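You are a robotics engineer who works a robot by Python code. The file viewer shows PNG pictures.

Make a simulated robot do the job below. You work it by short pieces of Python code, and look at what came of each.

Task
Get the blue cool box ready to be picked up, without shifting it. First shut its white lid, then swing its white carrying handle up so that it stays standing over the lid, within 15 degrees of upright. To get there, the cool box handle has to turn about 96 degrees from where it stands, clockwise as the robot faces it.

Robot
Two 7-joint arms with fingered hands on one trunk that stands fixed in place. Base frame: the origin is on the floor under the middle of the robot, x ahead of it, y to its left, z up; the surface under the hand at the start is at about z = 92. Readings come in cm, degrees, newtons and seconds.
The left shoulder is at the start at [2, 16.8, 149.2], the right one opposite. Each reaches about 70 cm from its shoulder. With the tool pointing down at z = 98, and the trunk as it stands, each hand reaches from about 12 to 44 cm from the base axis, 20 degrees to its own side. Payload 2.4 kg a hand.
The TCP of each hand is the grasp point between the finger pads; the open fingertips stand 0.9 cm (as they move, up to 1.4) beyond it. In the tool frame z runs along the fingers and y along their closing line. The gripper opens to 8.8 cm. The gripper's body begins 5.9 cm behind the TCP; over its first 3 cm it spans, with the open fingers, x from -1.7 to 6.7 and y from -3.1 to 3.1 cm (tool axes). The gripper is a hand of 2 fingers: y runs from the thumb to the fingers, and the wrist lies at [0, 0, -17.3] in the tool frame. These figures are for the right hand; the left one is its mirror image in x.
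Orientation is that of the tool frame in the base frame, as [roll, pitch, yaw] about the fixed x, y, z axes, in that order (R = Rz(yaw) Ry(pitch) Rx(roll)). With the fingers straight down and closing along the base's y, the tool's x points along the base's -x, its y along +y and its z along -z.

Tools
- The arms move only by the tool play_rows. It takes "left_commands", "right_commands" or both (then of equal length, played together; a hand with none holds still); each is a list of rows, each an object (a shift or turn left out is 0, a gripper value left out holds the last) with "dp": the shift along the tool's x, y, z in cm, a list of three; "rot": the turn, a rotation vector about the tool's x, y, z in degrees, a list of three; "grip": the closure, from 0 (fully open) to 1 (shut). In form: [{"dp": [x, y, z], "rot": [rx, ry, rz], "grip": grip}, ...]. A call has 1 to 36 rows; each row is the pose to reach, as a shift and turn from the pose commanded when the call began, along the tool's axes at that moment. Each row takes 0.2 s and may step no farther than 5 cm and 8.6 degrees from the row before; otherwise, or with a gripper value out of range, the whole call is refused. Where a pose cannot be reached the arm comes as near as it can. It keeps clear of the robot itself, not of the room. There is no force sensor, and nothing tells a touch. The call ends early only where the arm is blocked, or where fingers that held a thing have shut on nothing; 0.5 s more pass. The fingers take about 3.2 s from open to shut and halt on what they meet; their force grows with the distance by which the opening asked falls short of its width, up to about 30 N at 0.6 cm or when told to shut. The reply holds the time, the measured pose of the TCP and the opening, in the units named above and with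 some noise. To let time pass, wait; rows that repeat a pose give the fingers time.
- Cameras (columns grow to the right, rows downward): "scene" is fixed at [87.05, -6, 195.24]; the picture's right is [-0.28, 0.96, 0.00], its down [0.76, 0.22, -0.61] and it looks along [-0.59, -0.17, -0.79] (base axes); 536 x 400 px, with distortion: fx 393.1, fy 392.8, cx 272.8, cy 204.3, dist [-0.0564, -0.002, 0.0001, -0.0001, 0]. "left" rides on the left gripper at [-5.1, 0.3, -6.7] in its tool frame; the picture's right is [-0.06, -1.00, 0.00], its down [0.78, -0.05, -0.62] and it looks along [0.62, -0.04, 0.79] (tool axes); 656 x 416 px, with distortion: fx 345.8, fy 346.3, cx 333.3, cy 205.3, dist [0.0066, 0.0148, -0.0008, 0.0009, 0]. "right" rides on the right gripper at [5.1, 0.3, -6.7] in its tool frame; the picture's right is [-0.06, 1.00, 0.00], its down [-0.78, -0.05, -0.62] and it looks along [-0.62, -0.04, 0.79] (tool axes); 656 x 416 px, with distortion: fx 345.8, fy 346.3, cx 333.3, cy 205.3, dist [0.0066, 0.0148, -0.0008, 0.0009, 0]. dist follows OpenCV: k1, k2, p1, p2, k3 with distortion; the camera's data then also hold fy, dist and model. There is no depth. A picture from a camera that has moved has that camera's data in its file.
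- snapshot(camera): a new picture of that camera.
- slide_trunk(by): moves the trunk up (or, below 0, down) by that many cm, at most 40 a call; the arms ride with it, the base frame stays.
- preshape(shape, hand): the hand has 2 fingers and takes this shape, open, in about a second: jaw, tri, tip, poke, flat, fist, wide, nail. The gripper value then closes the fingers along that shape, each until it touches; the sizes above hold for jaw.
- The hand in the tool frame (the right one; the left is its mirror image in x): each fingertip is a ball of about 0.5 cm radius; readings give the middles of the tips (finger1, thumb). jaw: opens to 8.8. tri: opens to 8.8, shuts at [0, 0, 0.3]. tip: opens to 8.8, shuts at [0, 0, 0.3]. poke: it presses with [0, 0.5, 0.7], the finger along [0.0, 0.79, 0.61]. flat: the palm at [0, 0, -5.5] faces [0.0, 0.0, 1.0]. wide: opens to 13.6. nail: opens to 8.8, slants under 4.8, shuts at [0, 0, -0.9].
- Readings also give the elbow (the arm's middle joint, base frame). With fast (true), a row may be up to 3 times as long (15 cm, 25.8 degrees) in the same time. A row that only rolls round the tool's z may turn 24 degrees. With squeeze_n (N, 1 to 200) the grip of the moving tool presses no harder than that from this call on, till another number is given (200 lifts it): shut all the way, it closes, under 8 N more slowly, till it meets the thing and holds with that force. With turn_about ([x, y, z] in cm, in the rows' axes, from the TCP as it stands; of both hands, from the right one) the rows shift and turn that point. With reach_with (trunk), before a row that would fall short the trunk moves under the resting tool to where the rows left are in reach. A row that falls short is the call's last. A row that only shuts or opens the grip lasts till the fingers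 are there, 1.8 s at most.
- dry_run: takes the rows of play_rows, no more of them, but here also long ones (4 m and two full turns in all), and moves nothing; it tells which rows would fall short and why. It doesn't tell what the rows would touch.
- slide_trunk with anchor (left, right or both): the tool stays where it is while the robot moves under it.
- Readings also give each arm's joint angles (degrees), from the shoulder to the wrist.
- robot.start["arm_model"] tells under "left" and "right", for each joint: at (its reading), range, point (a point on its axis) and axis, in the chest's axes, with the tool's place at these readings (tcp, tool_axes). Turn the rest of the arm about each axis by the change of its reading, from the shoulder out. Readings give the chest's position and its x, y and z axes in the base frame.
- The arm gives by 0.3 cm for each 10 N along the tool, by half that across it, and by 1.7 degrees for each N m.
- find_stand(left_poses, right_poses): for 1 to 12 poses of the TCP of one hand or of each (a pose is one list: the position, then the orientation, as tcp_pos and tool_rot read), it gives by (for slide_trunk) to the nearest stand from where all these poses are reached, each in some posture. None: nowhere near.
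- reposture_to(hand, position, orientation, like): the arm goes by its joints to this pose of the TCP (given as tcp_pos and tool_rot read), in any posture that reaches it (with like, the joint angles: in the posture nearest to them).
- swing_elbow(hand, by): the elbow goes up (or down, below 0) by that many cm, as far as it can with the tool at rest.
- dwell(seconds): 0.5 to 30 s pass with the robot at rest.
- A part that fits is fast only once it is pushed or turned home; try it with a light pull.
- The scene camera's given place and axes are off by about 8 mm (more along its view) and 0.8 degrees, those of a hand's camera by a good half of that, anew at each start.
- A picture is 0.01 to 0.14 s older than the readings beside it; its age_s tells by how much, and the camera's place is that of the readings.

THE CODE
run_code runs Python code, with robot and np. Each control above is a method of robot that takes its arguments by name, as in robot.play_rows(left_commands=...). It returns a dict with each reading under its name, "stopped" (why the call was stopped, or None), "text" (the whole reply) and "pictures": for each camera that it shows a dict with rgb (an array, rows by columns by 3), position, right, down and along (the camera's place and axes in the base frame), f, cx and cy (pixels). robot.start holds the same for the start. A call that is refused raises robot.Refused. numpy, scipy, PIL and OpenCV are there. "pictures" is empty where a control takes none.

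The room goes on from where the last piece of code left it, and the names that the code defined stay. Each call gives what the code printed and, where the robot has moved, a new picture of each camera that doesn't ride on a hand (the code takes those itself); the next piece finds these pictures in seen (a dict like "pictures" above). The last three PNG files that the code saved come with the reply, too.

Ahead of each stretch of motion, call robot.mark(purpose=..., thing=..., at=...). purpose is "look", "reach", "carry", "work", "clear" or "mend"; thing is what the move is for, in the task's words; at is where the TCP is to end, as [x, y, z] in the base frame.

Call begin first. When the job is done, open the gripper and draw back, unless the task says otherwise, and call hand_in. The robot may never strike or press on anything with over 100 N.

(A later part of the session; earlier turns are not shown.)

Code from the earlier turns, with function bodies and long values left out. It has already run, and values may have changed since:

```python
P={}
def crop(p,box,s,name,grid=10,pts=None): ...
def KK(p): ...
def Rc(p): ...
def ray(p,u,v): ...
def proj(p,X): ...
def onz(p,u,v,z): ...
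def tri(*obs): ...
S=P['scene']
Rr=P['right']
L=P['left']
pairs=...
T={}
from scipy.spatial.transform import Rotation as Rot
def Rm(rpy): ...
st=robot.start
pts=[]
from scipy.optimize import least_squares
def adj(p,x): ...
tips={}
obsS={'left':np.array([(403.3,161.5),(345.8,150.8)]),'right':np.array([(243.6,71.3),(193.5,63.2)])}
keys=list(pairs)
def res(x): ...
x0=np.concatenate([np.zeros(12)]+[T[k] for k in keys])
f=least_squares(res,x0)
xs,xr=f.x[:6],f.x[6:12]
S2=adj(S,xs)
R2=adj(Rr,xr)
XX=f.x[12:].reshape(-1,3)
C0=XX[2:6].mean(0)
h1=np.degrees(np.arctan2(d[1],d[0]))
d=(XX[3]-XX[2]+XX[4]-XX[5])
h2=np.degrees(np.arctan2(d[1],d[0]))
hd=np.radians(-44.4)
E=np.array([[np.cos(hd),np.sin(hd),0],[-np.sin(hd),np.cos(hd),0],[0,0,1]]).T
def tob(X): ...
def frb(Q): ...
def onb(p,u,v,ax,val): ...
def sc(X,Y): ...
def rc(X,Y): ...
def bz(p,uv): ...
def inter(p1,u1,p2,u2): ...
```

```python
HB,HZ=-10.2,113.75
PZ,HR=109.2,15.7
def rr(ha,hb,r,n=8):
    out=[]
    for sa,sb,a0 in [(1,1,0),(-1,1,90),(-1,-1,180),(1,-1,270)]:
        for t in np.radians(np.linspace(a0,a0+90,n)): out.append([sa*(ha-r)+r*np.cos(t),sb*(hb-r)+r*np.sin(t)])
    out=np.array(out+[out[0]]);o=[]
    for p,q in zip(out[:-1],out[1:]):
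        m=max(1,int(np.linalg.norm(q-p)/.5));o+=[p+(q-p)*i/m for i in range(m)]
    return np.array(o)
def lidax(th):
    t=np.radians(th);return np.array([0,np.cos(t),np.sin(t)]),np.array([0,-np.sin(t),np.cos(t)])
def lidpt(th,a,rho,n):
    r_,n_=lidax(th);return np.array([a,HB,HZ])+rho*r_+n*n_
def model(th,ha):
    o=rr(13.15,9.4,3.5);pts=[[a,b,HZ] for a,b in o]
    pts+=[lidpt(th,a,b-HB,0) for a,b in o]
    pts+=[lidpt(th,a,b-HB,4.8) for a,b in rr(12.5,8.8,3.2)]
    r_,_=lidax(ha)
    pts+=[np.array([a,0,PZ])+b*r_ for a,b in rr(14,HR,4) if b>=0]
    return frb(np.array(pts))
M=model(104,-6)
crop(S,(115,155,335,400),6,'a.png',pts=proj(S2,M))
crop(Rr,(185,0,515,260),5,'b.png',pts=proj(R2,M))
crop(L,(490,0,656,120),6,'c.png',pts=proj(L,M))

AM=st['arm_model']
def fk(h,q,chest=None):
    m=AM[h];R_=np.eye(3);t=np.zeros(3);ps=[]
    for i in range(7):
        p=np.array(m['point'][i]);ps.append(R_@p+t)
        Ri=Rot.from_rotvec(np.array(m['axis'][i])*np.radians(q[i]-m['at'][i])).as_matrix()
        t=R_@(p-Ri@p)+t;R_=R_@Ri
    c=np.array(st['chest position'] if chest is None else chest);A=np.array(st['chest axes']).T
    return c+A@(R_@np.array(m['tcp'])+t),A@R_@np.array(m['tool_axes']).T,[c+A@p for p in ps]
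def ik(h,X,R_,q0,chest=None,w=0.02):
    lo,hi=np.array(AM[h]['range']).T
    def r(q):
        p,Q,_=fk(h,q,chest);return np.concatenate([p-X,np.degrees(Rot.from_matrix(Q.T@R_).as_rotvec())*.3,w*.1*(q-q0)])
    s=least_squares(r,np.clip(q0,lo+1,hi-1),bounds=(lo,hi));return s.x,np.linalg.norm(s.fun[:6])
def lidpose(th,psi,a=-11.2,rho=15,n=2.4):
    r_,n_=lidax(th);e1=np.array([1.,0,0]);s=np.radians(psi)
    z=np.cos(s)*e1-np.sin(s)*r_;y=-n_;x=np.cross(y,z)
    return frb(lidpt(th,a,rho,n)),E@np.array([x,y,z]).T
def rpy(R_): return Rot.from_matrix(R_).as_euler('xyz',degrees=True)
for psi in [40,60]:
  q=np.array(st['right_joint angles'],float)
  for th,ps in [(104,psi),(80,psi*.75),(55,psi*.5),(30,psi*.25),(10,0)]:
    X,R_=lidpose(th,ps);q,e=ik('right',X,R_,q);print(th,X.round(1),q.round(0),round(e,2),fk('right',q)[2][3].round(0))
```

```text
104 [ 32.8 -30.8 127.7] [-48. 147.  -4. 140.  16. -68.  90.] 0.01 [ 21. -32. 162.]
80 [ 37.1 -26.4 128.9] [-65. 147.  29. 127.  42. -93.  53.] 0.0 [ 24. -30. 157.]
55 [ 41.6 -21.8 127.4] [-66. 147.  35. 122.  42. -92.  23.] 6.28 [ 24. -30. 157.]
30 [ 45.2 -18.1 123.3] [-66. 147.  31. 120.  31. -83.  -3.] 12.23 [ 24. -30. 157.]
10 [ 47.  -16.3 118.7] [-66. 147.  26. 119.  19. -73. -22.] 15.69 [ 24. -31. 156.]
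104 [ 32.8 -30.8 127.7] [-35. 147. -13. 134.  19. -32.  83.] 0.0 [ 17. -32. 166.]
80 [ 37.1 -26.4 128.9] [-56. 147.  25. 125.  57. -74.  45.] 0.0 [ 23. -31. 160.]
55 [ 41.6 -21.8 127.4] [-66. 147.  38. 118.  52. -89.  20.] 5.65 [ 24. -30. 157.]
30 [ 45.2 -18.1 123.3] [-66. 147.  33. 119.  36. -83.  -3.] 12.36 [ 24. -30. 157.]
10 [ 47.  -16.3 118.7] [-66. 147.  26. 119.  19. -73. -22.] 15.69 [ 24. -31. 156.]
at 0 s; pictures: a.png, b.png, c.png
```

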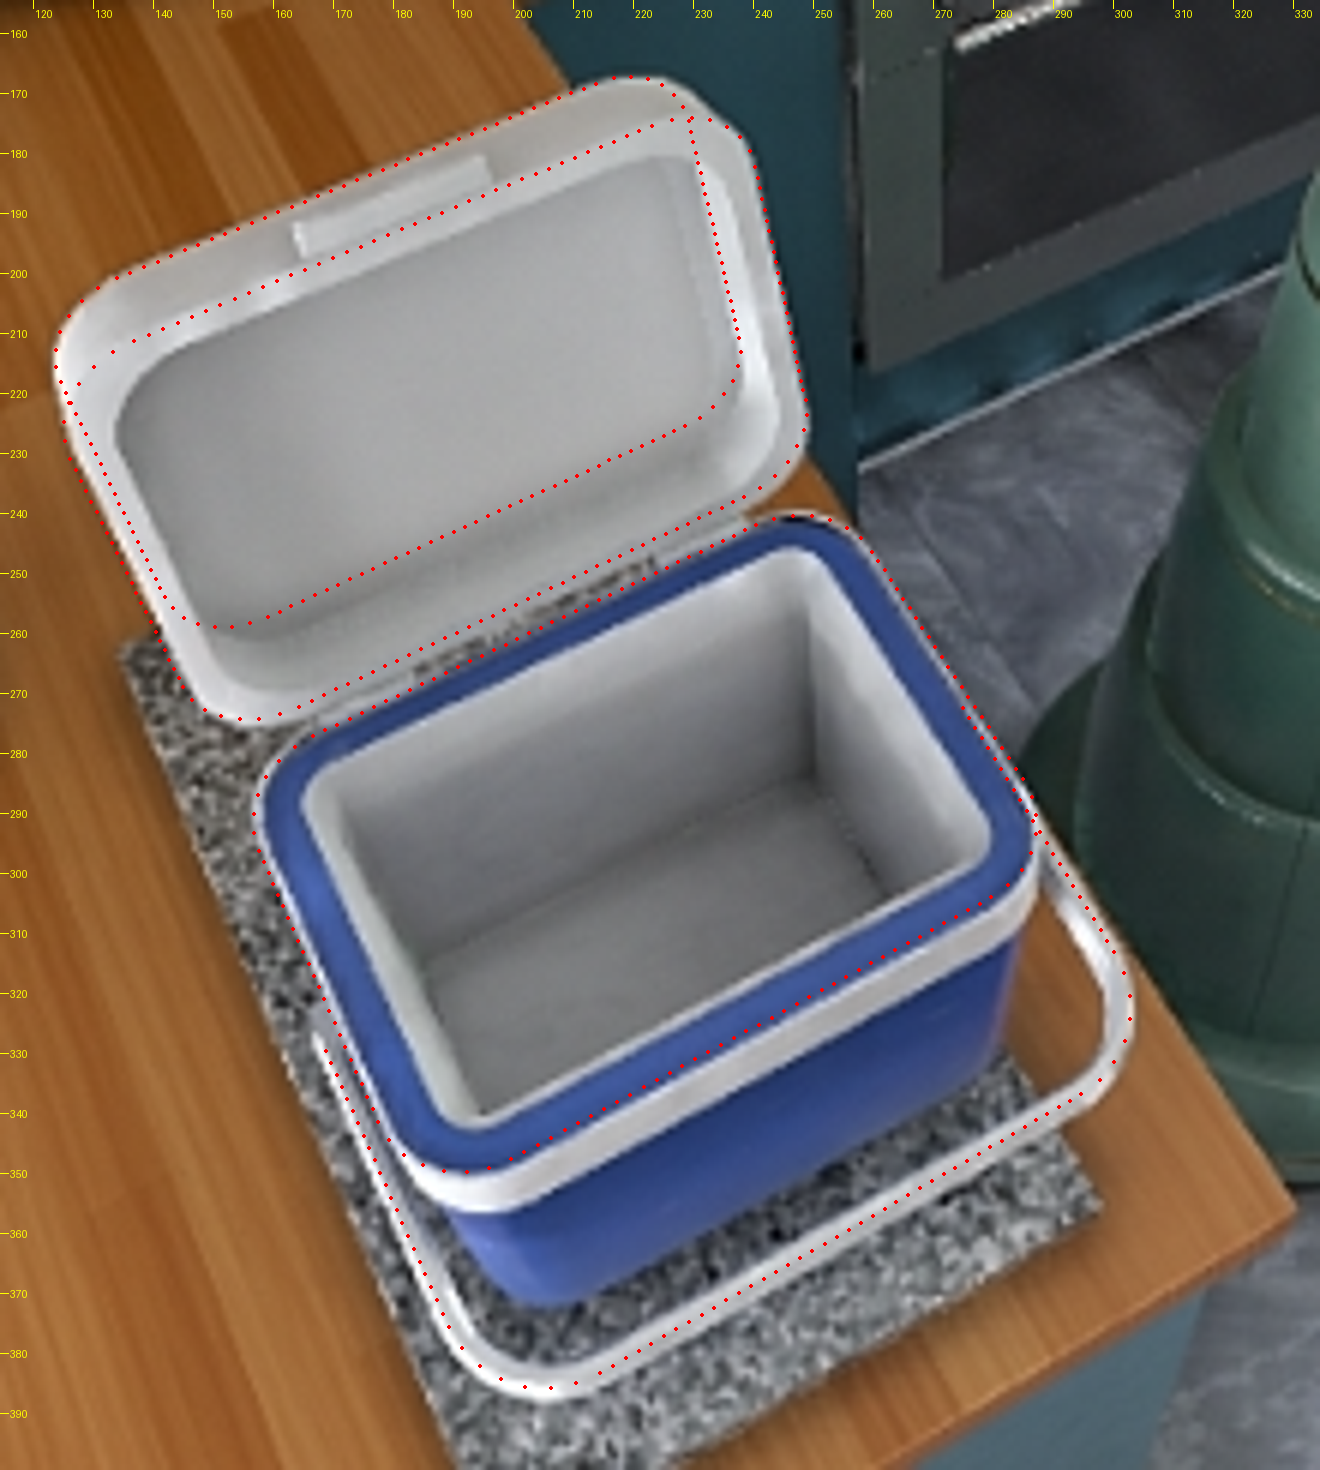

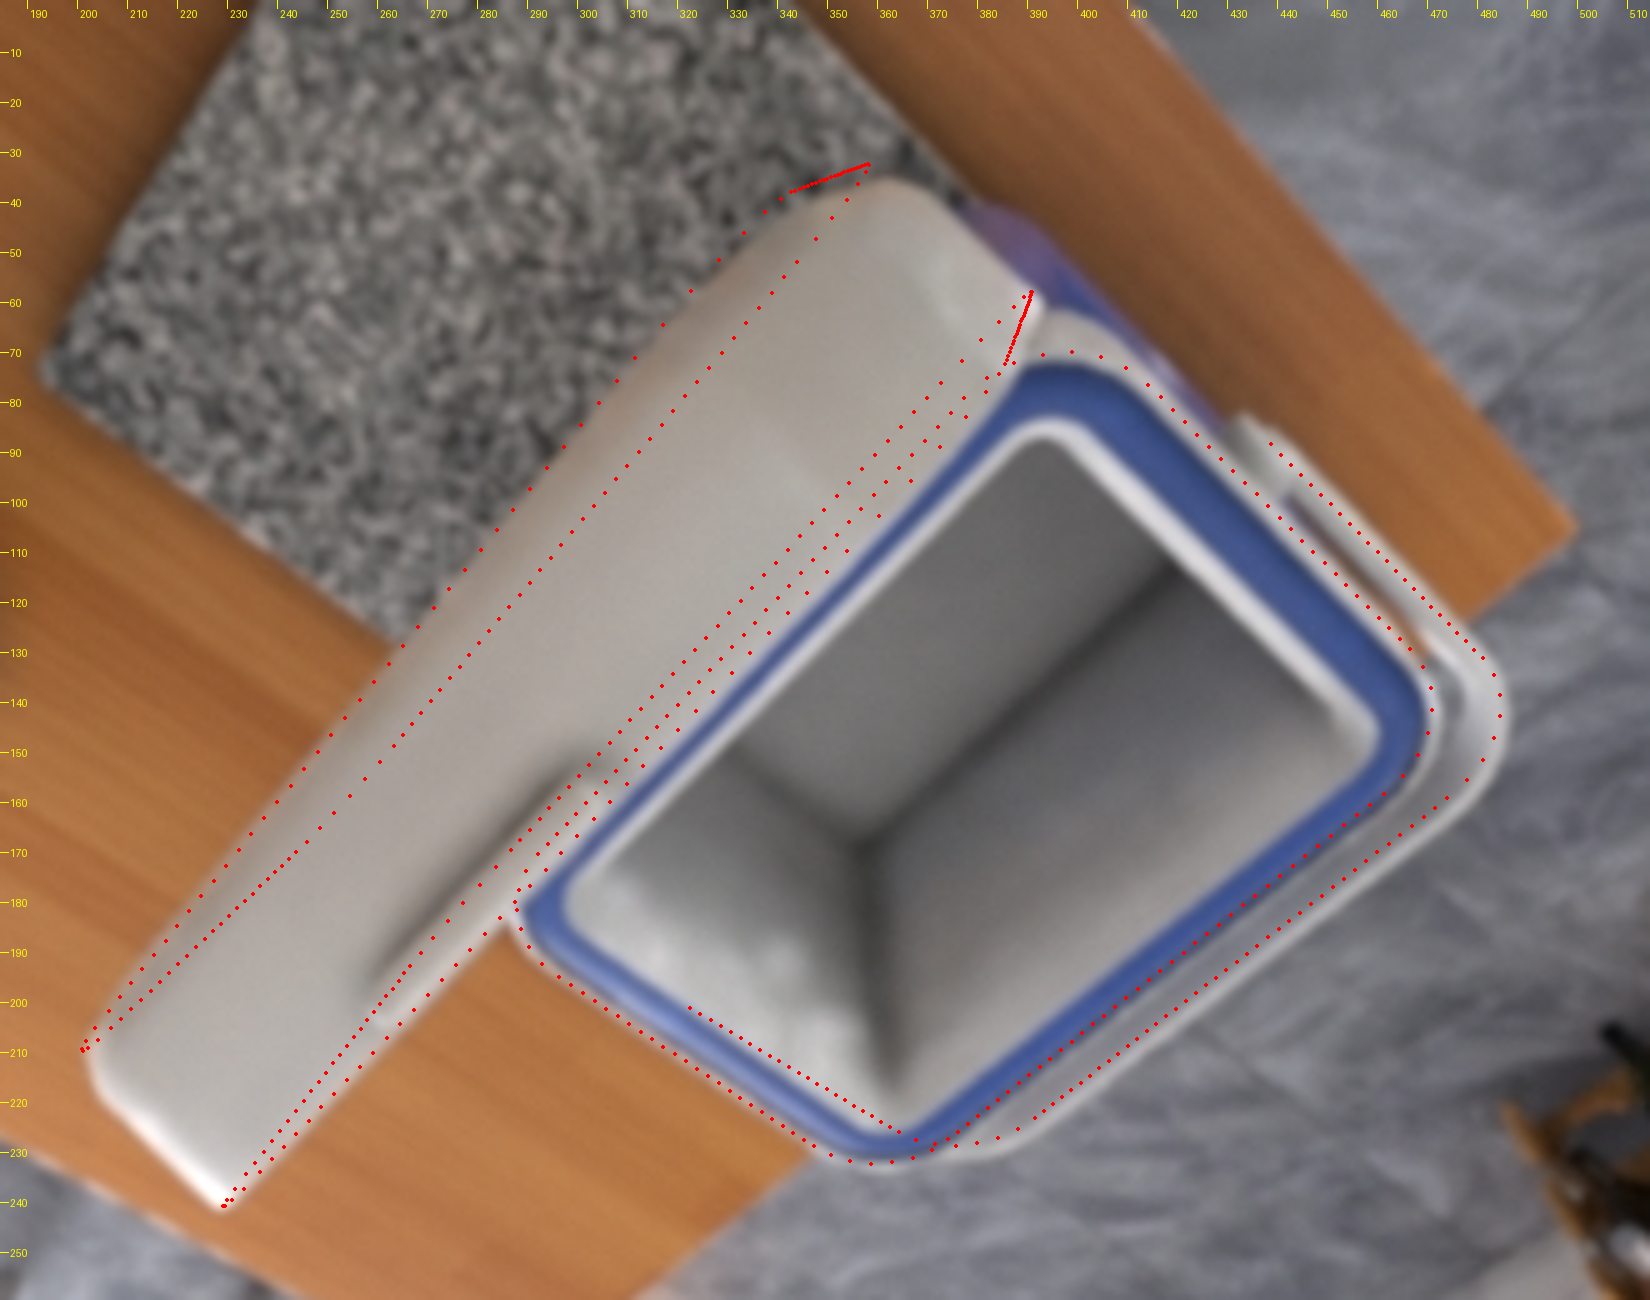

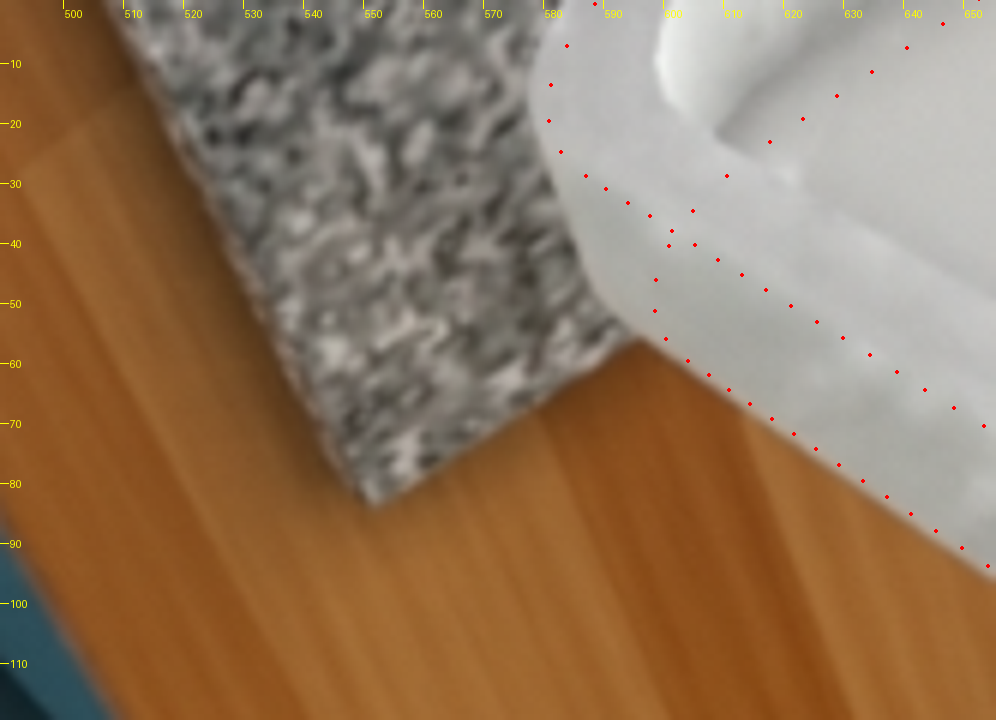

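```python
from scipy.spatial.transform import Slerp
cmd={h:(np.array(st[h+'_tcp_pos']),Rm(st[h+'_tool_rot'])) for h in ['left','right']}
def rows(base,poses,grips=None):
    X0,R0=base;out=[]
    for i,(X,R_) in enumerate(poses):
        r={'dp':[float(v) for v in R0.T@(X-X0)],'rot':[float(v) for v in np.degrees(Rot.from_matrix(R0.T@R_).as_rotvec())]}
        if grips is not None: r['grip']=float(grips[i] if np.ndim(grips) else grips)
        out.append(r)
    return out
def back(p,d): return p[0]-d*p[1][:,2],p[1]
def tilt(p,phi,pt):
    X,R_=p;R2_=R_@Rot.from_euler('x',phi,degrees=True).as_matrix();return X+R_@pt-R2_@pt,R2_
for psi in [30,45,60]:
    ps=[back(lidpose(104,psi),8)]+[lidpose(th,psi*(th-10)/94) for th in [104,80,55,30,10]]
    ps.append(tilt(lidpose(0,0),-45,np.array([0,-3.5,0.3])))
    print(tob(ps[-1][0]),E.T@ps[-1][1][:,2])
    print(psi,robot.dry_run(right_commands=rows(cmd['right'],ps))['text'])
    for q0 in ([0,70,0,120,0,30,90],[0,40,0,120,-40,60,90]):
      q=np.array(q0,float)
      for X,R_ in ps:
        q,e=ik('right',X,R_,q);print('  ',X.round(1),q.round(0),round(e,2),fk('right',q)[2][3].round(0))
      print()
```

```text
[-13.58700577   4.8        117.3872583 ] [ 7.07106781e-01 -1.70643880e-17 -7.07106781e-01]
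30 right hand would fall short: row 1, 2, 3, 4, 5, 6, 7 (row 1: joint 4 at its end (1 is at the shoulder); short by 12.3 cm and 40.0 degrees; another posture of the arm reaches the last pose; with reach_with the robot looks for a place from which the rows are in reach)
right fingertips at the last pose, as now bent (base frame): [[43.2, -11.8, 113.7], [48.1, -16.6, 120.7]]
   [ 27.2 -26.6 131.6] [ -66.  147.   22.  144.   35. -106.   88.] 4.65 [ 24. -31. 156.]
   [ 32.8 -30.8 127.7] [-58. 140.   5. 139.  15. -87.  85.] 0.0 [ 21. -34. 158.]
   [ 37.1 -26.4 128.9] [-66. 147.  27. 129.  36. -97.  55.] 1.06 [ 24. -31. 156.]
   [ 41.6 -21.8 127.4] [-66. 147.  32. 123.  36. -93.  24.] 6.67 [ 24. -30. 157.]
   [ 45.2 -18.1 123.3] [-66. 147.  30. 121.  27. -83.  -3.] 12.15 [ 24. -30. 157.]
   [ 47.  -16.3 118.7] [-66. 147.  26. 119.  19. -73. -22.] 15.69 [ 24. -31. 156.]
   [ 45.7 -14.2 117.4] [-66. 147.  31. 113.  47. -49. -40.] 10.44 [ 24. -30. 157.]

   [ 27.2 -26.6 131.6] [ -19.  -23.   32.  144. -164.   46.   88.] 7.44 [ -4.  -8. 124.]
   [ 32.8 -30.8 127.7] [  -2.  -23.   43.  139. -164.   62.   81.] 4.57 [  3.  -8. 124.]
   [ 37.1 -26.4 128.9] [  -5.  -23.   32.  131. -164.   39.   55.] 9.15 [  2.  -8. 124.]
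   [ 41.6 -21.8 127.4] [  6. -23.   1. 106. -83. -55. -71.] 0.01 [  7.  -6. 125.]
   [ 45.2 -18.1 123.3] [ 10. -17.  -6.  84. -98. -58. -69.] 0.0 [  9.  -9. 124.]
   [ 47.  -16.3 118.7] [  14.  -13.   -9.   67. -104.  -58.  -72.] 0.0 [ 11. -10. 124.]
   [ 45.7 -14.2 117.4] [  18.  -20.   -1.   86.  -52.  -73. -132.] 0.0 [ 12.  -8. 126.]

[-13.58700577   4.8        117.3872583 ] [ 7.07106781e-01 -1.70643880e-17 -7.07106781e-01]
45 right hand would fall short: row 1, 2, 3, 4, 5, 6, 7 (row 1: joint 4, 7 at its end (1 is at the shoulder); short by 8.5 cm and 26.0 degrees; another posture of the arm reaches the last pose; with reach_with the robot looks for a place from which the rows are in reach)
right fingertips at the last pose, as now bent (base frame): [[43.2, -11.8, 113.7], [48.1, -16.6, 120.7]]
   [ 27.8 -27.8 133.2] [-30. 122.  10. 144.  48. -70.  48.] 4.38 [ 12. -39. 161.]
   [ 32.8 -30.8 127.7] [-45. 117.   9. 139.  22. -70.  55.] 0.0 [ 13. -41. 156.]
   [ 37.1 -26.4 128.9] [-63. 147.  28. 127.  46. -88.  51.] 0.0 [ 24. -30. 158.]
   [ 41.6 -21.8 127.4] [-66. 147.  35. 121.  43. -91.  22.] 6.17 [ 24. -30. 157.]
   [ 45.2 -18.1 123.3] [-66. 147.  31. 120.  30. -83.  -3.] 12.22 [ 24. -30. 157.]
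   [ 47.  -16.3 118.7] [-66. 147.  26. 119.  19. -73. -22.] 15.69 [ 24. -31. 156.]
   [ 45.7 -14.2 117.4] [-66. 147.  31. 113.  47. -49. -40.] 10.44 [ 24. -30. 157.]

   [ 27.8 -27.8 133.2] [  10.   52.   -5.  144. -154.  115.  172.] 4.38 [  8. -38. 133.]
   [ 32.8 -30.8 127.7] [  -8.   54.   -1.  139. -164.   91.  172.] 0.54 [  2. -39. 133.]
   [ 37.1 -26.4 128.9] [  45.   54.  -57.  126. -164.  115.  172.] 2.56 [ 16. -37. 138.]
   [ 41.6 -21.8 127.4] [  73.   38. -101.  106. -164.  115.  172.] 2.49 [ 24. -31. 142.]
   [ 45.2 -18.1 123.3] [  76.   16. -124.   82. -162.  115.  167.] 0.0 [ 27. -22. 141.]
   [ 47.  -16.3 118.7] [  70.    7. -135.   67. -164.  105.  153.] 0.0 [ 27. -18. 138.]
   [ 45.7 -14.2 117.4] [  80.   21. -119.   86. -139.   82.  130.] 0.0 [ 27. -24. 143.]

[-13.58700577   4.8        117.3872583 ] [ 7.07106781e-01 -1.70643880e-17 -7.07106781e-01]
60 right hand would fall short: row 1, 3, 4, 5, 6 (row 1: joint 4, 7 at its end (1 is at the shoulder); short by 2.9 cm and 8.0 degrees; another posture of the arm reaches the last pose; with reach_with the robot looks for a place from which the rows are in reach)
right fingertips at the last pose, as now bent (base frame): [[43.2, -11.8, 113.7], [48.1, -16.6, 120.7]]
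   [ 28.8 -29.2 134.4] [ -5. 147. -25. 136. -77.  15. 172.] 4.56 [  6. -33. 171.]
   [ 32.8 -30.8 127.7] [-30. 147. -19. 121. -74.   3. 172.] 5.24 [ 15. -32. 167.]
   [ 37.1 -26.4 128.9] [-44. 147.  15. 108. -85.  50. 172.] 9.12 [ 20. -31. 164.]
   [ 41.6 -21.8 127.4] [ -66.  147.   43.  108. -119.   86.  172.] 8.89 [ 24. -30. 157.]
   [ 45.2 -18.1 123.3] [ -66.  147.   34.  119. -145.   83.  172.] 12.35 [ 24. -30. 157.]
   [ 47.  -16.3 118.7] [ -66.  147.   26.  119. -161.   73.  158.] 15.68 [ 24. -31. 156.]
   [ 45.7 -14.2 117.4] [ -66.  147.   31.  113. -133.   49.  140.] 10.43 [ 24. -30. 157.]

   [ 28.8 -29.2 134.4] [   3.   58.   13.  144. -129.  110.  172.] 0.93 [  5. -40. 135.]
   [ 32.8 -30.8 127.7] [  -4.   54.    4.  134. -145.   94.  167.] 0.0 [  4. -39. 133.]
   [ 37.1 -26.4 128.9] [  39.   51.  -49.  125. -163.  115.  172.] 0.57 [ 15. -37. 136.]
   [ 41.6 -21.8 127.4] [  70.   38.  -96.  105. -162.  115.  172.] 2.25 [ 24. -31. 141.]
   [ 45.2 -18.1 123.3] [  76.   15. -124.   81. -159.  115.  167.] 0.0 [ 27. -22. 141.]
   [ 47.  -16.3 118.7] [  70.    7. -135.   67. -164.  105.  153.] 0.0 [ 27. -18. 138.]
   [ 45.7 -14.2 117.4] [  81.   21. -119.   86. -139.   82.  130.] 0.0 [ 27. -24. 144.]
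at 0 s; pictures: scene
```

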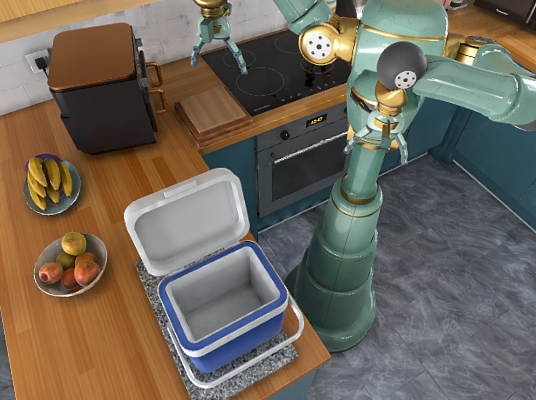

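```python
def hpose(th,a=-12,rho=14.6,psi=0,roll=None,phi=0):
    r_,n_=lidax(th);X=frb(np.array([a,0,PZ])+rho*r_)
    r_,n_=lidax(th if roll is None else roll);s=np.radians(psi)
    z=np.cos(s)*np.array([1.,0,0])-np.sin(s)*r_;y=-n_;x=np.cross(y,z)
    return X,E@np.array([x,y,z]).T@Rot.from_euler('x',phi,degrees=True).as_matrix()
for psi in [0,20,35]:
    ps=[back(lidpose(104,psi),8)]+[lidpose(th,psi*(th-10)/94) for th in [104,80,55,30,10]]
    ps.append(tilt(lidpose(0,0,n=1.8),-45,np.array([0,-3.5,0.3])))
    print(psi,robot.dry_run(left_commands=rows(cmd['left'],ps))['text'])
    ps+=[back(hpose(-6),6)]+[hpose(t) for t in [-6,30,60,90]]
    print(robot.find_stand(left_poses=[[*map(float,X),*map(float,rpy(R_))] for X,R_ in ps])['text'])
    for dz in [0,-15]:
      ch=np.array(st['chest position'])+[0,0,dz]
      q=np.array(st['left_joint angles'],float)
      for X,R_ in ps:
        q,e=ik('left',X,R_,q,ch);print('  ',dz,X.round(1),q.round(0),round(e,2),fk('left',q,ch)[2][3].round(0))
      print()
```

```text
0 left hand would fall short: row 1, 2, 3, 4, 5, 6, 7 (row 1: joint 2, 5 at its end (1 is at the shoulder); short by 6.8 cm and 22.0 degrees; another posture of the arm reaches the last pose; with reach_with the robot looks for a place from which the rows are in reach)
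left fingertips at the last pose, as now bent (base frame): [[43.3, -11.6, 113.2], [48.3, -16.5, 120.3]]
solution.py:74: UserWarning: Gimbal lock detected. Setting third angle to zero since it is not possible to uniquely determine all angles.
by: -30.0
   0 [ 27.1 -25.2 127.7] [  98.  -23. -120.  106. -164.   76.   17.] 7.52 [ 26.   4. 151.]
   0 [ 32.8 -30.8 127.7] [  90.  -23. -116.   84. -164.   56.    2.] 7.84 [ 26.   4. 148.]
   0 [ 37.1 -26.4 128.9] [ 100.  -23. -125.   87. -164.   59.   41.] 6.76 [ 26.   4. 152.]
   0 [ 41.6 -21.8 127.4] [ 102.  -23. -135.   85. -164.   57.   77.] 7.23 [ 26.   4. 152.]
   0 [ 45.2 -18.1 123.3] [  97.  -23. -143.   77. -164.   53.  105.] 8.55 [ 26.   5. 150.]
   0 [ 47.  -16.3 118.7] [  89.  -23. -147.   66. -164.   48.  123.] 9.7 [ 26.   5. 146.]
   0 [ 45.7 -14.2 116.8] [  91.  -14. -147.   68. -162.   15.  119.] 0.0 [ 28.   9. 147.]
   0 [ 49.4  -4.1 107.7] [  42.   -4.  -98.   12. -126.  -46.   23.] 2.16 [ 19.  12. 129.]
   0 [ 53.7  -8.3 107.7] [  45.   -8.  -93.   12. -128.  -35.   22.] 5.2 [ 21.  10. 131.]
   0 [ 52.4  -9.7 116.5] [  50.  -14.  -95.    4. -131.  -43.   -6.] 0.0 [ 21.   8. 132.]
   0 [ 48.6 -13.5 121.8] [  50.  -20.  -94.    2. -130.  -47.  -39.] 3.81 [ 21.   5. 133.]
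   0 [ 43.5 -18.7 123.8] [  65.    0. -114.   73.  -51.  -47. -139.] 0.01 [ 26.  14. 137.]

   -15 [ 27.1 -25.2 127.7] [ 123.  -23. -113.  115. -164.   80.   29.] 1.65 [ 23.   4. 146.]
   -15 [ 32.8 -30.8 127.7] [ 113.  -23. -111.   93. -164.   63.   14.] 2.79 [ 24.   4. 142.]
   -15 [ 37.1 -26.4 128.9] [ 126.  -23. -123.   96. -164.   60.   58.] 2.19 [ 22.   4. 147.]
   -15 [ 41.6 -21.8 127.4] [ 130.  -23. -133.   97. -164.   57.   93.] 3.59 [ 22.   4. 148.]
   -15 [ 45.2 -18.1 123.3] [ 124.  -23. -141.   94. -164.   56.  120.] 5.4 [ 23.   5. 146.]
   -15 [ 47.  -16.3 118.7] [ 117.  -23. -145.   89. -164.   56.  139.] 6.71 [ 25.   5. 143.]
   -15 [ 45.7 -14.2 116.8] [ 122.  -14. -147.   86. -141.    7.  117.] 0.01 [ 25.   9. 146.]
   -15 [ 49.4  -4.1 107.7] [  33.   18.  -55.   74. -164.   -8.   27.] 0.01 [ 18.  23. 113.]
   -15 [ 53.7  -8.3 107.7] [  43.    6.  -59.   52. -164.  -14.   30.] 0.0 [ 22.  17. 115.]
   -15 [ 52.4  -9.7 116.5] [  44.   11.  -54.   76. -164.    7.   -6.] 0.0 [ 22.  20. 116.]
   -15 [ 48.6 -13.5 121.8] [  37.    2.  -44.   90. -164.   25.  -48.] 0.0 [ 20.  16. 114.]
   -15 [ 43.5 -18.7 123.8] [  19.  -23.  -29.   96. -164.   37. -112.] 0.24 [ 12.   5. 112.]

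20 left hand would fall short: row 1, 2, 3, 4, 5, 6, 7 (row 1: joint 2, 5 at its end (1 is at the shoulder); short by 1.3 cm and 3.0 degrees; another posture of the arm reaches the last pose; with reach_with the robot looks for a place from which the rows are in reach)
left fingertips at the last pose, as now bent (base frame): [[43.3, -11.6, 113.2], [48.3, -16.5, 120.3]]
by: -30.0
   0 [ 27.  -26.  130.4] [  93.  -23. -116.  103. -164.   77.    9.] 1.33 [ 26.   4. 149.]
   0 [ 32.8 -30.8 127.7] [  83.  -23. -112.   81. -164.   58.   -6.] 2.75 [ 26.   4. 145.]
   0 [ 37.1 -26.4 128.9] [ 100.  -23. -127.   85. -164.   50.   40.] 3.14 [ 26.   4. 152.]
   0 [ 41.6 -21.8 127.4] [ 104.  -23. -136.   84. -164.   48.   75.] 6.31 [ 26.   4. 153.]
   0 [ 45.2 -18.1 123.3] [  98.  -23. -143.   77. -164.   49.  104.] 8.74 [ 26.   5. 150.]
   0 [ 47.  -16.3 118.7] [  89.  -23. -147.   66. -164.   48.  123.] 9.7 [ 26.   5. 146.]
   0 [ 45.7 -14.2 116.8] [  91.  -14. -147.   68. -162.   15.  119.] 0.0 [ 28.   9. 147.]
   0 [ 49.4  -4.1 107.7] [  42.   -4.  -98.   12. -126.  -46.   23.] 2.16 [ 19.  12. 129.]
   0 [ 53.7  -8.3 107.7] [  45.   -8.  -93.   12. -128.  -35.   22.] 5.2 [ 21.  10. 131.]
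   0 [ 52.4  -9.7 116.5] [  50.  -14.  -95.    4. -131.  -43.   -6.] 0.0 [ 21.   8. 132.]
   0 [ 48.6 -13.5 121.8] [  50.  -20.  -94.    2. -130.  -47.  -39.] 3.81 [ 21.   5. 133.]
   0 [ 43.5 -18.7 123.8] [  65.    0. -114.   73.  -51.  -47. -139.] 0.01 [ 26.  14. 137.]

   -15 [ 27.  -26.  130.4] [ 110.  -18.  -95.  109. -148.   79.   -1.] 0.0 [ 25.   6. 143.]
   -15 [ 32.8 -30.8 127.7] [ 101.  -23.  -99.   88. -153.   67.  -10.] 0.0 [ 25.   4. 138.]
   -15 [ 37.1 -26.4 128.9] [  90.   -7.  -92.   96. -164.   56.    3.] 0.0 [ 28.  11. 134.]
   -15 [ 41.6 -21.8 127.4] [  40.  -12.  -45.   97. -164.   49.  -46.] 0.79 [ 20.   9. 116.]
   -15 [ 45.2 -18.1 123.3] [  30.  -12.  -36.   93. -160.   36.  -39.] 0.0 [ 17.   9. 113.]
   -15 [ 47.  -16.3 118.7] [  24.  -14.  -30.   86. -153.   26.  -34.] 0.0 [ 15.   9. 111.]
   -15 [ 45.7 -14.2 116.8] [  41.  -14.  -33.   86. -164.   82.   -1.] 0.0 [ 21.   9. 116.]
   -15 [ 49.4  -4.1 107.7] [  17.  -17.    5.   74. -108.   44.  -84.] 0.0 [ 12.   9. 110.]
   -15 [ 53.7  -8.3 107.7] [  31.  -20.    8.   52. -102.   38.  -97.] 0.0 [ 17.   8. 114.]
   -15 [ 52.4  -9.7 116.5] [  26.  -22.   -3.   76. -127.   39.  -97.] 0.0 [ 16.   7. 113.]
   -15 [ 48.6 -13.5 121.8] [  23.  -23.  -15.   90. -146.   39. -103.] 0.0 [ 14.   6. 113.]
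   -15 [ 43.5 -18.7 123.8] [  19.  -23.  -29.   96. -164.   37. -112.] 0.24 [ 12.   5. 112.]

35 left hand would fall short: row 2, 3, 4, 5, 6, 7 (row 2: joint 2, 5 at its end (1 is at the shoulder); short by 2.7 cm and 0.0 degrees; another posture of the arm reaches the last pose; with reach_with the robot looks for a place from which the rows are in reach)
left fingertips at the last pose, as now bent (base frame): [[43.3, -11.6, 113.2], [48.3, -16.5, 120.3]]
by: None
   0 [ 27.3 -27.  132.2] [  85.  -23. -103.   97. -153.   81.  -11.] 0.0 [ 26.   4. 147.]
   0 [ 32.8 -30.8 127.7] [  68.  -23.  -98.   76. -164.   66.  -28.] 1.09 [ 24.   4. 140.]
   0 [ 37.1 -26.4 128.9] [  92.  -15. -118.   85. -164.   43.   24.] 0.6 [ 27.   7. 149.]
   0 [ 41.6 -21.8 127.4] [  34.   -4.  -56.   83. -164.   28.  -44.] 0.01 [ 18.  13. 128.]
   0 [ 45.2 -18.1 123.3] [  32.   -1.  -55.   69. -152.    3.  -33.] 0.0 [ 18.  14. 127.]
   0 [ 47.  -16.3 118.7] [  33.   -5.  -57.   51. -145.  -15.  -19.] 0.0 [ 18.  12. 128.]
   0 [ 45.7 -14.2 116.8] [  39.   -3.  -54.   68. -157.   50.    8.] 0.0 [ 20.  13. 129.]
   0 [ 49.4  -4.1 107.7] [  39.   -4.  -68.   12. -159.  -44.   27.] 2.16 [ 19.  12. 129.]
   0 [ 53.7  -8.3 107.7] [  43.   -9.  -70.   12. -155.  -34.   26.] 5.2 [ 21.  10. 131.]
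   0 [ 52.4  -9.7 116.5] [  45.   -7.  -65.   20. -160.  -35.   -8.] 0.0 [ 22.  11. 131.]
   0 [ 48.6 -13.5 121.8] [  32.    0.  -51.   62. -164.   -7.  -52.] 0.0 [ 18.  15. 127.]
   0 [ 43.5 -18.7 123.8] [  20.   -9.  -43.   73. -164.    3.  -99.] 0.0 [ 13.  11. 125.]

   -15 [ 27.3 -27.  132.2] [ 116.  -20.  -88.   96. -124.   77.  -14.] 0.0 [ 24.   5. 145.]
   -15 [ 32.8 -30.8 127.7] [  99.  -23.  -90.   83. -137.   70.  -26.] 1.1 [ 25.   4. 138.]
   -15 [ 37.1 -26.4 128.9] [  88.   -8.  -84.   92. -146.   58.  -15.] 0.0 [ 28.  10. 134.]
   -15 [ 41.6 -21.8 127.4] [  71.    4.  -75.   96. -158.   43.   -4.] 0.0 [ 28.  16. 126.]
   -15 [ 45.2 -18.1 123.3] [  44.    2.  -53.   92. -164.   31.   -9.] 0.0 [ 22.  15. 116.]
   -15 [ 47.  -16.3 118.7] [  29.   -6.  -40.   86. -164.   22.  -11.] 0.0 [ 17.  12. 112.]
   -15 [ 45.7 -14.2 116.8] [  44.  -11.  -38.   86. -160.   80.    3.] 0.0 [ 22.  10. 117.]
   -15 [ 49.4  -4.1 107.7] [  17.  -15.    1.   74. -106.   42.  -83.] 0.01 [ 12.  10. 110.]
   -15 [ 53.7  -8.3 107.7] [ 30. -19.   5.  52. -99.  37. -96.] 0.0 [ 17.   8. 113.]
   -15 [ 52.4  -9.7 116.5] [  26.  -20.   -5.   76. -126.   37.  -95.] 0.0 [ 16.   7. 113.]
   -15 [ 48.6 -13.5 121.8] [  23.  -22.  -16.   90. -146.   39. -101.] 0.0 [ 14.   6. 112.]
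   -15 [ 43.5 -18.7 123.8] [  19.  -23.  -29.   96. -164.   37. -112.] 0.24 [ 12.   5. 112.]
at 0 s; pictures: scene
```

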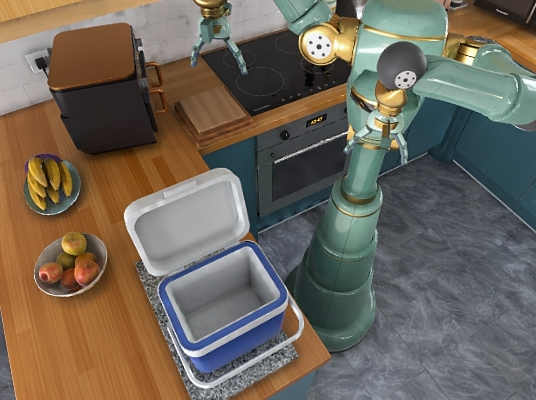

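```python
import time
ths=[104,90,75,60,45,30,20,10]
for name,psis in {'a':[90,80,70,55,40,25,15,5],'b':[75,70,60,50,40,30,25,20],'c':[70,55,40,20,0,-20,-30,-35],'d':[80,70,50,30,10,-10,-20,-20],'e':[90,90,80,70,60,50,40,30]}.items():
    ps=[back(lidpose(104,psis[0],a=-10.5,rho=16.5),7)]+[lidpose(th,p,a=-10.5,rho=16.5) for th,p in zip(ths,psis)]
    ps.append(tilt(lidpose(0,psis[-1],n=1.8),-45,np.array([0,-3.5,0.3])))
    t0=time.time();r=robot.dry_run(right_commands=rows(cmd['right'],ps))
    print(name,r['text'].split('\n')[0],round(time.time()-t0,1))
print(r.keys())
```

```text
a right hand would fall short: row 4, 5, 6, 7, 8, 9, 10 (row 4: joint 2, 7 at its end (1 is at the shoulder); short by 4.2 cm and 17.0 degrees; another posture of the arm reaches the last pose; with reach_with the robot looks for a place from which the rows are in reach) 0.9
b right hand would fall short: row 4, 5, 6, 7 (row 4: joint 6, 7 at its end (1 is at the shoulder); short by 2.2 cm and 9.0 degrees; another posture of the arm reaches the last pose; with reach_with the robot looks for a place from which the rows are in reach) 0.8
c right hand would fall short: row 4, 5, 6, 7, 8, 9, 10 (row 4: joint 6, 7 at its end (1 is at the shoulder); short by 2.3 cm and 11.0 degrees; another posture of the arm reaches the last pose; with reach_with the robot looks for a place from which the rows are in reach) 0.8
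d right hand would fall short: row 4, 5, 6, 7, 8, 9, 10 (row 4: joint 6, 7 at its end (1 is at the shoulder); short by 2.2 cm and 13.0 degrees; another posture of the arm reaches the last pose; with reach_with the robot looks for a place from which the rows are in reach) 0.6
e right hand would fall short: row 4, 5, 6, 7, 8, 9, 10 (row 4: joint 2, 7 at its end (1 is at the shoulder); short by 1.0 cm and 4.0 degrees; another posture of the arm reaches the last pose; with reach_with the robot looks for a place from which the rows are in reach) 0.8
dict_keys(['stopped', 'text', 'right hand would fall short', 'right fingertips at the last pose, as now bent (base frame)', 'pictures'])
at 0 s; pictures: scene
```

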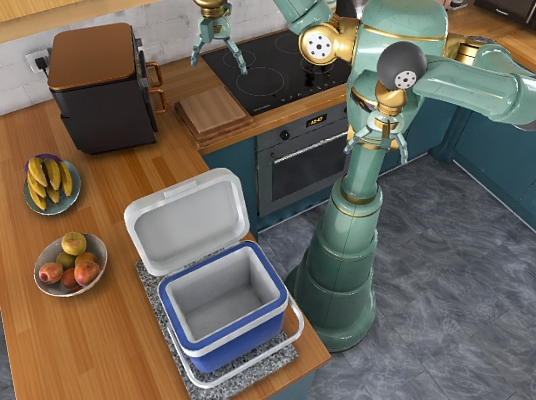

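```python
Fl=np.diag([-1.,-1,1])
def flip(p): return p[0],p[1]@Fl
for h in ['right','left']:
 for fl in [0,1]:
  if h=='right' and fl==0: continue
  for name,psis in {'a':[90,80,70,55,40,25,15,5],'b':[75,70,60,50,40,30,25,20],'c':[70,55,40,20,0,-20,-30,-35],'d':[80,70,50,30,10,-10,-20,-20],'e':[90,90,80,70,60,50,40,30],'f':[45,45,40,35,25,15,10,5],'g':[25,20,15,10,5,0,0,0]}.items():
    ps=[back(lidpose(104,psis[0],a=-11,rho=16),7)]+[lidpose(th,p,a=-11,rho=16) for th,p in zip(ths,psis)]
    ps.append(tilt(lidpose(0,psis[-1],n=1.8),-45,np.array([0,-3.5,0.3])))
    if fl: ps=[flip(p) for p in ps]
    r=robot.dry_run(**{h+'_commands':rows(cmd[h],ps)})
    print(h,fl,name,r['text'].split('\n')[0][:150])
```

```text
right 1 a right hand would fall short: row 5, 6, 7, 8, 9, 10 (row 5: joint 1, 2 at its end (1 is at the shoulder); short by 1.9 cm and 11.0 degrees; another pos
right 1 b right hand would fall short: row 8, 9, 10 (row 8: the arm is stretched; short by 2.5 cm and 296.0 degrees; another posture of the arm reaches the last
right 1 c right hand would fall short: row 6, 7, 8, 9, 10 (row 6: the arm would meet the robot's body; short by 0.8 cm and 69.0 degrees; another posture of the 
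right 1 d right hand would fall short: row 7, 8, 9, 10 (row 7: the arm would meet the robot's body; short by 0.7 cm and 59.0 degrees; another posture of the arm
right 1 e right hand would fall short: row 5, 6, 7, 8, 9, 10 (row 5: joint 1, 2 at its end (1 is at the shoulder); short by 1.8 cm and 9.0 degrees; another post
right 1 f right hand would fall short: row 1, 2, 5, 6, 7, 8, 9, 10 (row 1: joint 4 at its end (1 is at the shoulder); short by 7.3 cm and 45.0 degrees; another 
right 1 g right hand would fall short: row 1, 2, 3, 4, 5, 6, 7, 8, 9, 10 (row 1: joint 4 at its end (1 is at the shoulder); short by 9.9 cm and 56.0 degrees; an
left 0 a left hand would fall short: row 1, 2, 3, 4 (row 1: joint 2 at its end (1 is at the shoulder); short by 14.7 cm and 20.0 degrees; another posture of th
left 0 b left hand would fall short: row 1, 2, 3, 4 (row 1: joint 2 at its end (1 is at the shoulder); short by 11.0 cm and 17.0 degrees; another posture of th
left 0 c left hand would fall short: row 1, 2, 3, 6, 7, 8, 9, 10 (row 1: joint 2 at its end (1 is at the shoulder); short by 9.6 cm and 16.0 degrees; another p
left 0 d left hand would fall short: row 1, 2, 3, 7, 8, 9, 10 (row 1: joint 2 at its end (1 is at the shoulder); short by 12.4 cm and 18.0 degrees; another pos
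left 0 e left hand would fall short: row 1, 2, 3, 4, 5 (row 1: joint 2 at its end (1 is at the shoulder); short by 14.7 cm and 20.0 degrees; another posture of
left 0 f left hand would fall short: row 1, 2, 3 (row 1: joint 2 at its end (1 is at the shoulder); short by 2.3 cm and 5.0 degrees; another posture of the arm
left 0 g left hand would fall short: row 2, 3, 4, 5, 6, 7, 8, 9, 10 (row 2: joint 2, 5 at its end (1 is at the shoulder); short by 5.9 cm and 0.0 degrees; anot
left 1 a left hand would fall short: row 1, 2, 3, 4, 8 (row 1: joint 2 at its end (1 is at the shoulder); short by 13.1 cm and 53.0 degrees; another posture of
left 1 b left hand would fall short: row 1, 2, 3, 4, 8 (row 1: joint 2 at its end (1 is at the shoulder); short by 8.3 cm and 33.0 degrees; another posture of 
left 1 c left hand would fall short: row 1, 2, 3, 6, 7, 8, 9, 10 (row 1: joint 2 at its end (1 is at the shoulder); short by 6.8 cm and 28.0 degrees; another p
left 1 d left hand would fall short: row 1, 2, 3, 4, 7 (row 1: joint 2 at its end (1 is at the shoulder); short by 9.8 cm and 41.0 degrees; another posture of 
left 1 e left hand would fall short: row 1, 2, 3, 4, 5, 9, 10 (row 1: joint 2 at its end (1 is at the shoulder); short by 13.1 cm and 53.0 degrees; another pos
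left 1 f left hand would fall short: row 1, 2, 3, 7, 8, 9, 10 (row 1: joint 2 at its end (1 is at the shoulder); short by 1.0 cm and 4.0 degrees; another postu
left 1 g left hand would fall short: row 7, 8, 9, 10 (row 7: the arm is stretched; short by 3.0 cm and 237.0 degrees; another posture of the arm reaches the la
at 0 s; pictures: scene
```

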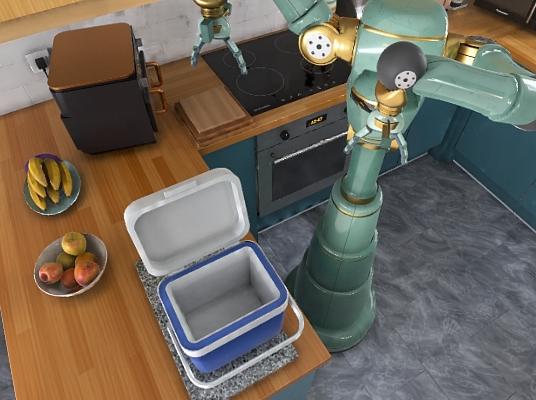

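```python
def rows(base,poses,grips=None):
    X0,R0=base;out=[];prev=np.zeros(3)
    for i,(X,R_) in enumerate(poses):
        v=np.degrees(Rot.from_matrix(R0.T@R_).as_rotvec());n=np.linalg.norm(v)
        if n>1e-6:
            v2=v*(1-360/n)
            if np.linalg.norm(v2-prev)<np.linalg.norm(v-prev): v=v2
        prev=v
        r={'dp':[float(x) for x in R0.T@(X-X0)],'rot':[float(x) for x in v]}
        if grips is not None: r['grip']=float(grips[i] if np.ndim(grips) else grips)
        out.append(r)
    return out
def ori(th,psi,phi):
    r_,n_=lidax(th);s=np.radians(psi)
    z=np.cos(s)*np.array([1.,0,0])-np.sin(s)*r_;y=-n_;x=np.cross(y,z)
    return E@np.array([x,y,z]).T@Rot.from_euler('x',-phi,degrees=True).as_matrix()
def ikm(h,X,R_,q0):
    lo,hi=np.array(AM[h]['range']).T
    def r(q):
        p,Q,_=fk(h,q);m=np.minimum(q-lo,hi-q)
        return np.concatenate([p-X,np.degrees(Rot.from_matrix(Q.T@R_).as_rotvec())*.3,.001*(q-q0),.004*np.maximum(0,30-m)])
    s=least_squares(r,np.clip(q0,lo+1,hi-1),bounds=(lo,hi));return s.x,np.linalg.norm(s.fun[:6])
def up(ps,dz): return [(X+[0,0,dz],R_) for X,R_ in ps]
for dz in [10,15,20]:
 for name,(psis,phis) in {'a':([25,25,25,22,20,18,15,15],[-15,-10,-5,0,5,10,12,15]),'b':([25,25,25,25,25,25,25,25],[-10,-8,-5,0,0,0,0,0])}.items():
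    ps=[(frb(lidpt(th,-11.3,15,2.4)),ori(th,p,f_)) for th,p,f_ in zip(ths,psis,phis)]
    ps=[back(ps[0],7)]+ps
    ps.append((frb(lidpt(0,-13.5,15,2.5)),ori(0,10,40)))
    hs=[(hpose(t)[0],ori(t,p,f_)) for t,p,f_ in [(-6,0,10),(20,5,10),(45,10,5),(70,15,0),(90,20,0)]]
    ps+=[back(hs[0],6)]+hs
    ps=up(ps,dz)
    r=robot.dry_run(left_commands=rows(cmd['left'],ps))
    print(dz,name,r['text'].split('\n')[0][:170])
    if dz==15:
      q=np.array(st['left_joint angles'],float)
      for X,R_ in ps:
        q,e=ikm('left',X,R_,q);print('  ',X.round(1),q.round(0),round(e,2),fk('left',q)[2][3].round(0))
```

```text
10 a left hand would fall short: row 16 (row 16: joint 5 at its end (1 is at the shoulder); short by 2.2 cm and 9.0 degrees; another posture of the arm reaches the last pose; 
10 b left hand would fall short: row 16 (row 16: joint 5 at its end (1 is at the shoulder); short by 2.2 cm and 9.0 degrees; another posture of the arm reaches the last pose; 
15 a every row is in reach
   [ 29.1 -25.7 145.9] [ 105.   -7.  -90.  107. -138.   60.  -17.] 0.0 [ 28.  11. 156.]
   [ 32.7 -30.7 142.7] [ 101.  -16.  -95.   88. -140.   50.  -22.] 0.0 [ 27.   7. 154.]
   [ 35.2 -28.2 143.8] [  98.   -9.  -94.   92. -143.   47.  -12.] 0.0 [ 28.  10. 153.]
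   [ 38.  -25.4 143.9] [  93.   -2.  -91.   94. -144.   44.   -6.] 0.0 [ 29.  13. 151.]
   [ 40.7 -22.6 142.9] [  82.    4.  -83.   95. -149.   43.   -3.] 0.0 [ 29.  16. 146.]
   [ 43.1 -20.1 141.1] [  70.    7.  -73.   94. -149.   42.   -4.] 0.0 [ 28.  17. 141.]
   [ 45.1 -18.1 138.3] [  61.    7.  -65.   91. -147.   40.   -4.] 0.0 [ 26.  18. 137.]
   [ 46.2 -17.  136.1] [  53.    6.  -58.   89. -147.   39.   -5.] 0.0 [ 24.  17. 134.]
   [ 46.9 -16.2 133.7] [  50.    7.  -57.   85. -139.   35.   -5.] 0.0 [ 24.  18. 133.]
   [ 45.8 -14.2 131.2] [  58.    7.  -61.   86. -135.   59.   11.] 0.0 [ 26.  17. 136.]
   [ 49.5  -4.1 123.7] [  36.   21.  -55.   81. -135.    9.    1.] 0.0 [ 19.  24. 129.]
   [ 53.7  -8.3 122.7] [  50.   11.  -71.   59. -131.   -2.    8.] 0.0 [ 23.  19. 133.]
   [ 53.1  -8.9 129.2] [  47.   12.  -55.   74. -139.   17.  -18.] 0.0 [ 23.  20. 132.]
   [ 50.7 -11.3 134.5] [  45.    8.  -47.   85. -144.   31.  -43.] 0.0 [ 22.  19. 131.]
   [ 47.  -15.1 137.9] [  49.    5.  -52.   93. -153.   43.  -53.] 0.0 [ 23.  17. 133.]
   [ 43.5 -18.7 138.8] [  67.    6.  -74.   97. -162.   53.  -38.] 0.0 [ 27.  17. 139.]
15 b every row is in reach
   [ 28.6 -26.  145.8] [ 109.  -11.  -92.  107. -140.   65.  -11.] 0.0 [ 27.   9. 157.]
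   [ 32.7 -30.7 142.7] [ 104.  -19.  -98.   88. -142.   54.  -16.] 0.0 [ 26.   5. 155.]
   [ 35.2 -28.2 143.8] [ 101.  -10.  -95.   92. -143.   48.   -9.] 0.0 [ 28.   9. 154.]
   [ 38.  -25.4 143.9] [  94.   -2.  -91.   94. -144.   43.   -5.] 0.0 [ 29.  13. 151.]
   [ 40.7 -22.6 142.9] [  87.    4.  -86.   94. -143.   40.   -3.] 0.0 [ 29.  16. 148.]
   [ 43.1 -20.1 141.1] [  77.   10.  -80.   91. -137.   30.   -7.] 0.0 [ 28.  19. 144.]
   [ 45.1 -18.1 138.3] [  74.   13.  -83.   86. -126.   15.   -7.] 0.0 [ 28.  20. 142.]
   [ 46.2 -17.  136.1] [ 68.  14. -81.  81. -95.   9. -35.] 0.0 [ 27.  21. 140.]
   [ 46.9 -16.2 133.7] [ 52.   9. -62.  75. -77.  19. -63.] 0.0 [ 24.  19. 134.]
   [ 45.8 -14.2 131.2] [  59.    7.  -62.   86. -134.   59.   12.] 0.0 [ 26.  18. 136.]
   [ 49.5  -4.1 123.7] [  36.   21.  -55.   81. -135.    9.    1.] 0.0 [ 19.  24. 129.]
   [ 53.7  -8.3 122.7] [  50.   11.  -71.   59. -131.   -2.    8.] 0.0 [ 23.  19. 133.]
   [ 53.1  -8.9 129.2] [  47.   12.  -55.   74. -139.   17.  -18.] 0.0 [ 23.  20. 132.]
   [ 50.7 -11.3 134.5] [  45.    8.  -47.   85. -144.   31.  -43.] 0.0 [ 22.  19. 131.]
   [ 47.  -15.1 137.9] [  49.    5.  -52.   93. -153.   43.  -53.] 0.0 [ 23.  17. 133.]
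   [ 43.5 -18.7 138.8] [  67.    6.  -74.   97. -162.   53.  -38.] 0.0 [ 27.  17. 139.]
20 a every row is in reach
20 b every row is in reach
at 0 s; pictures: scene
```

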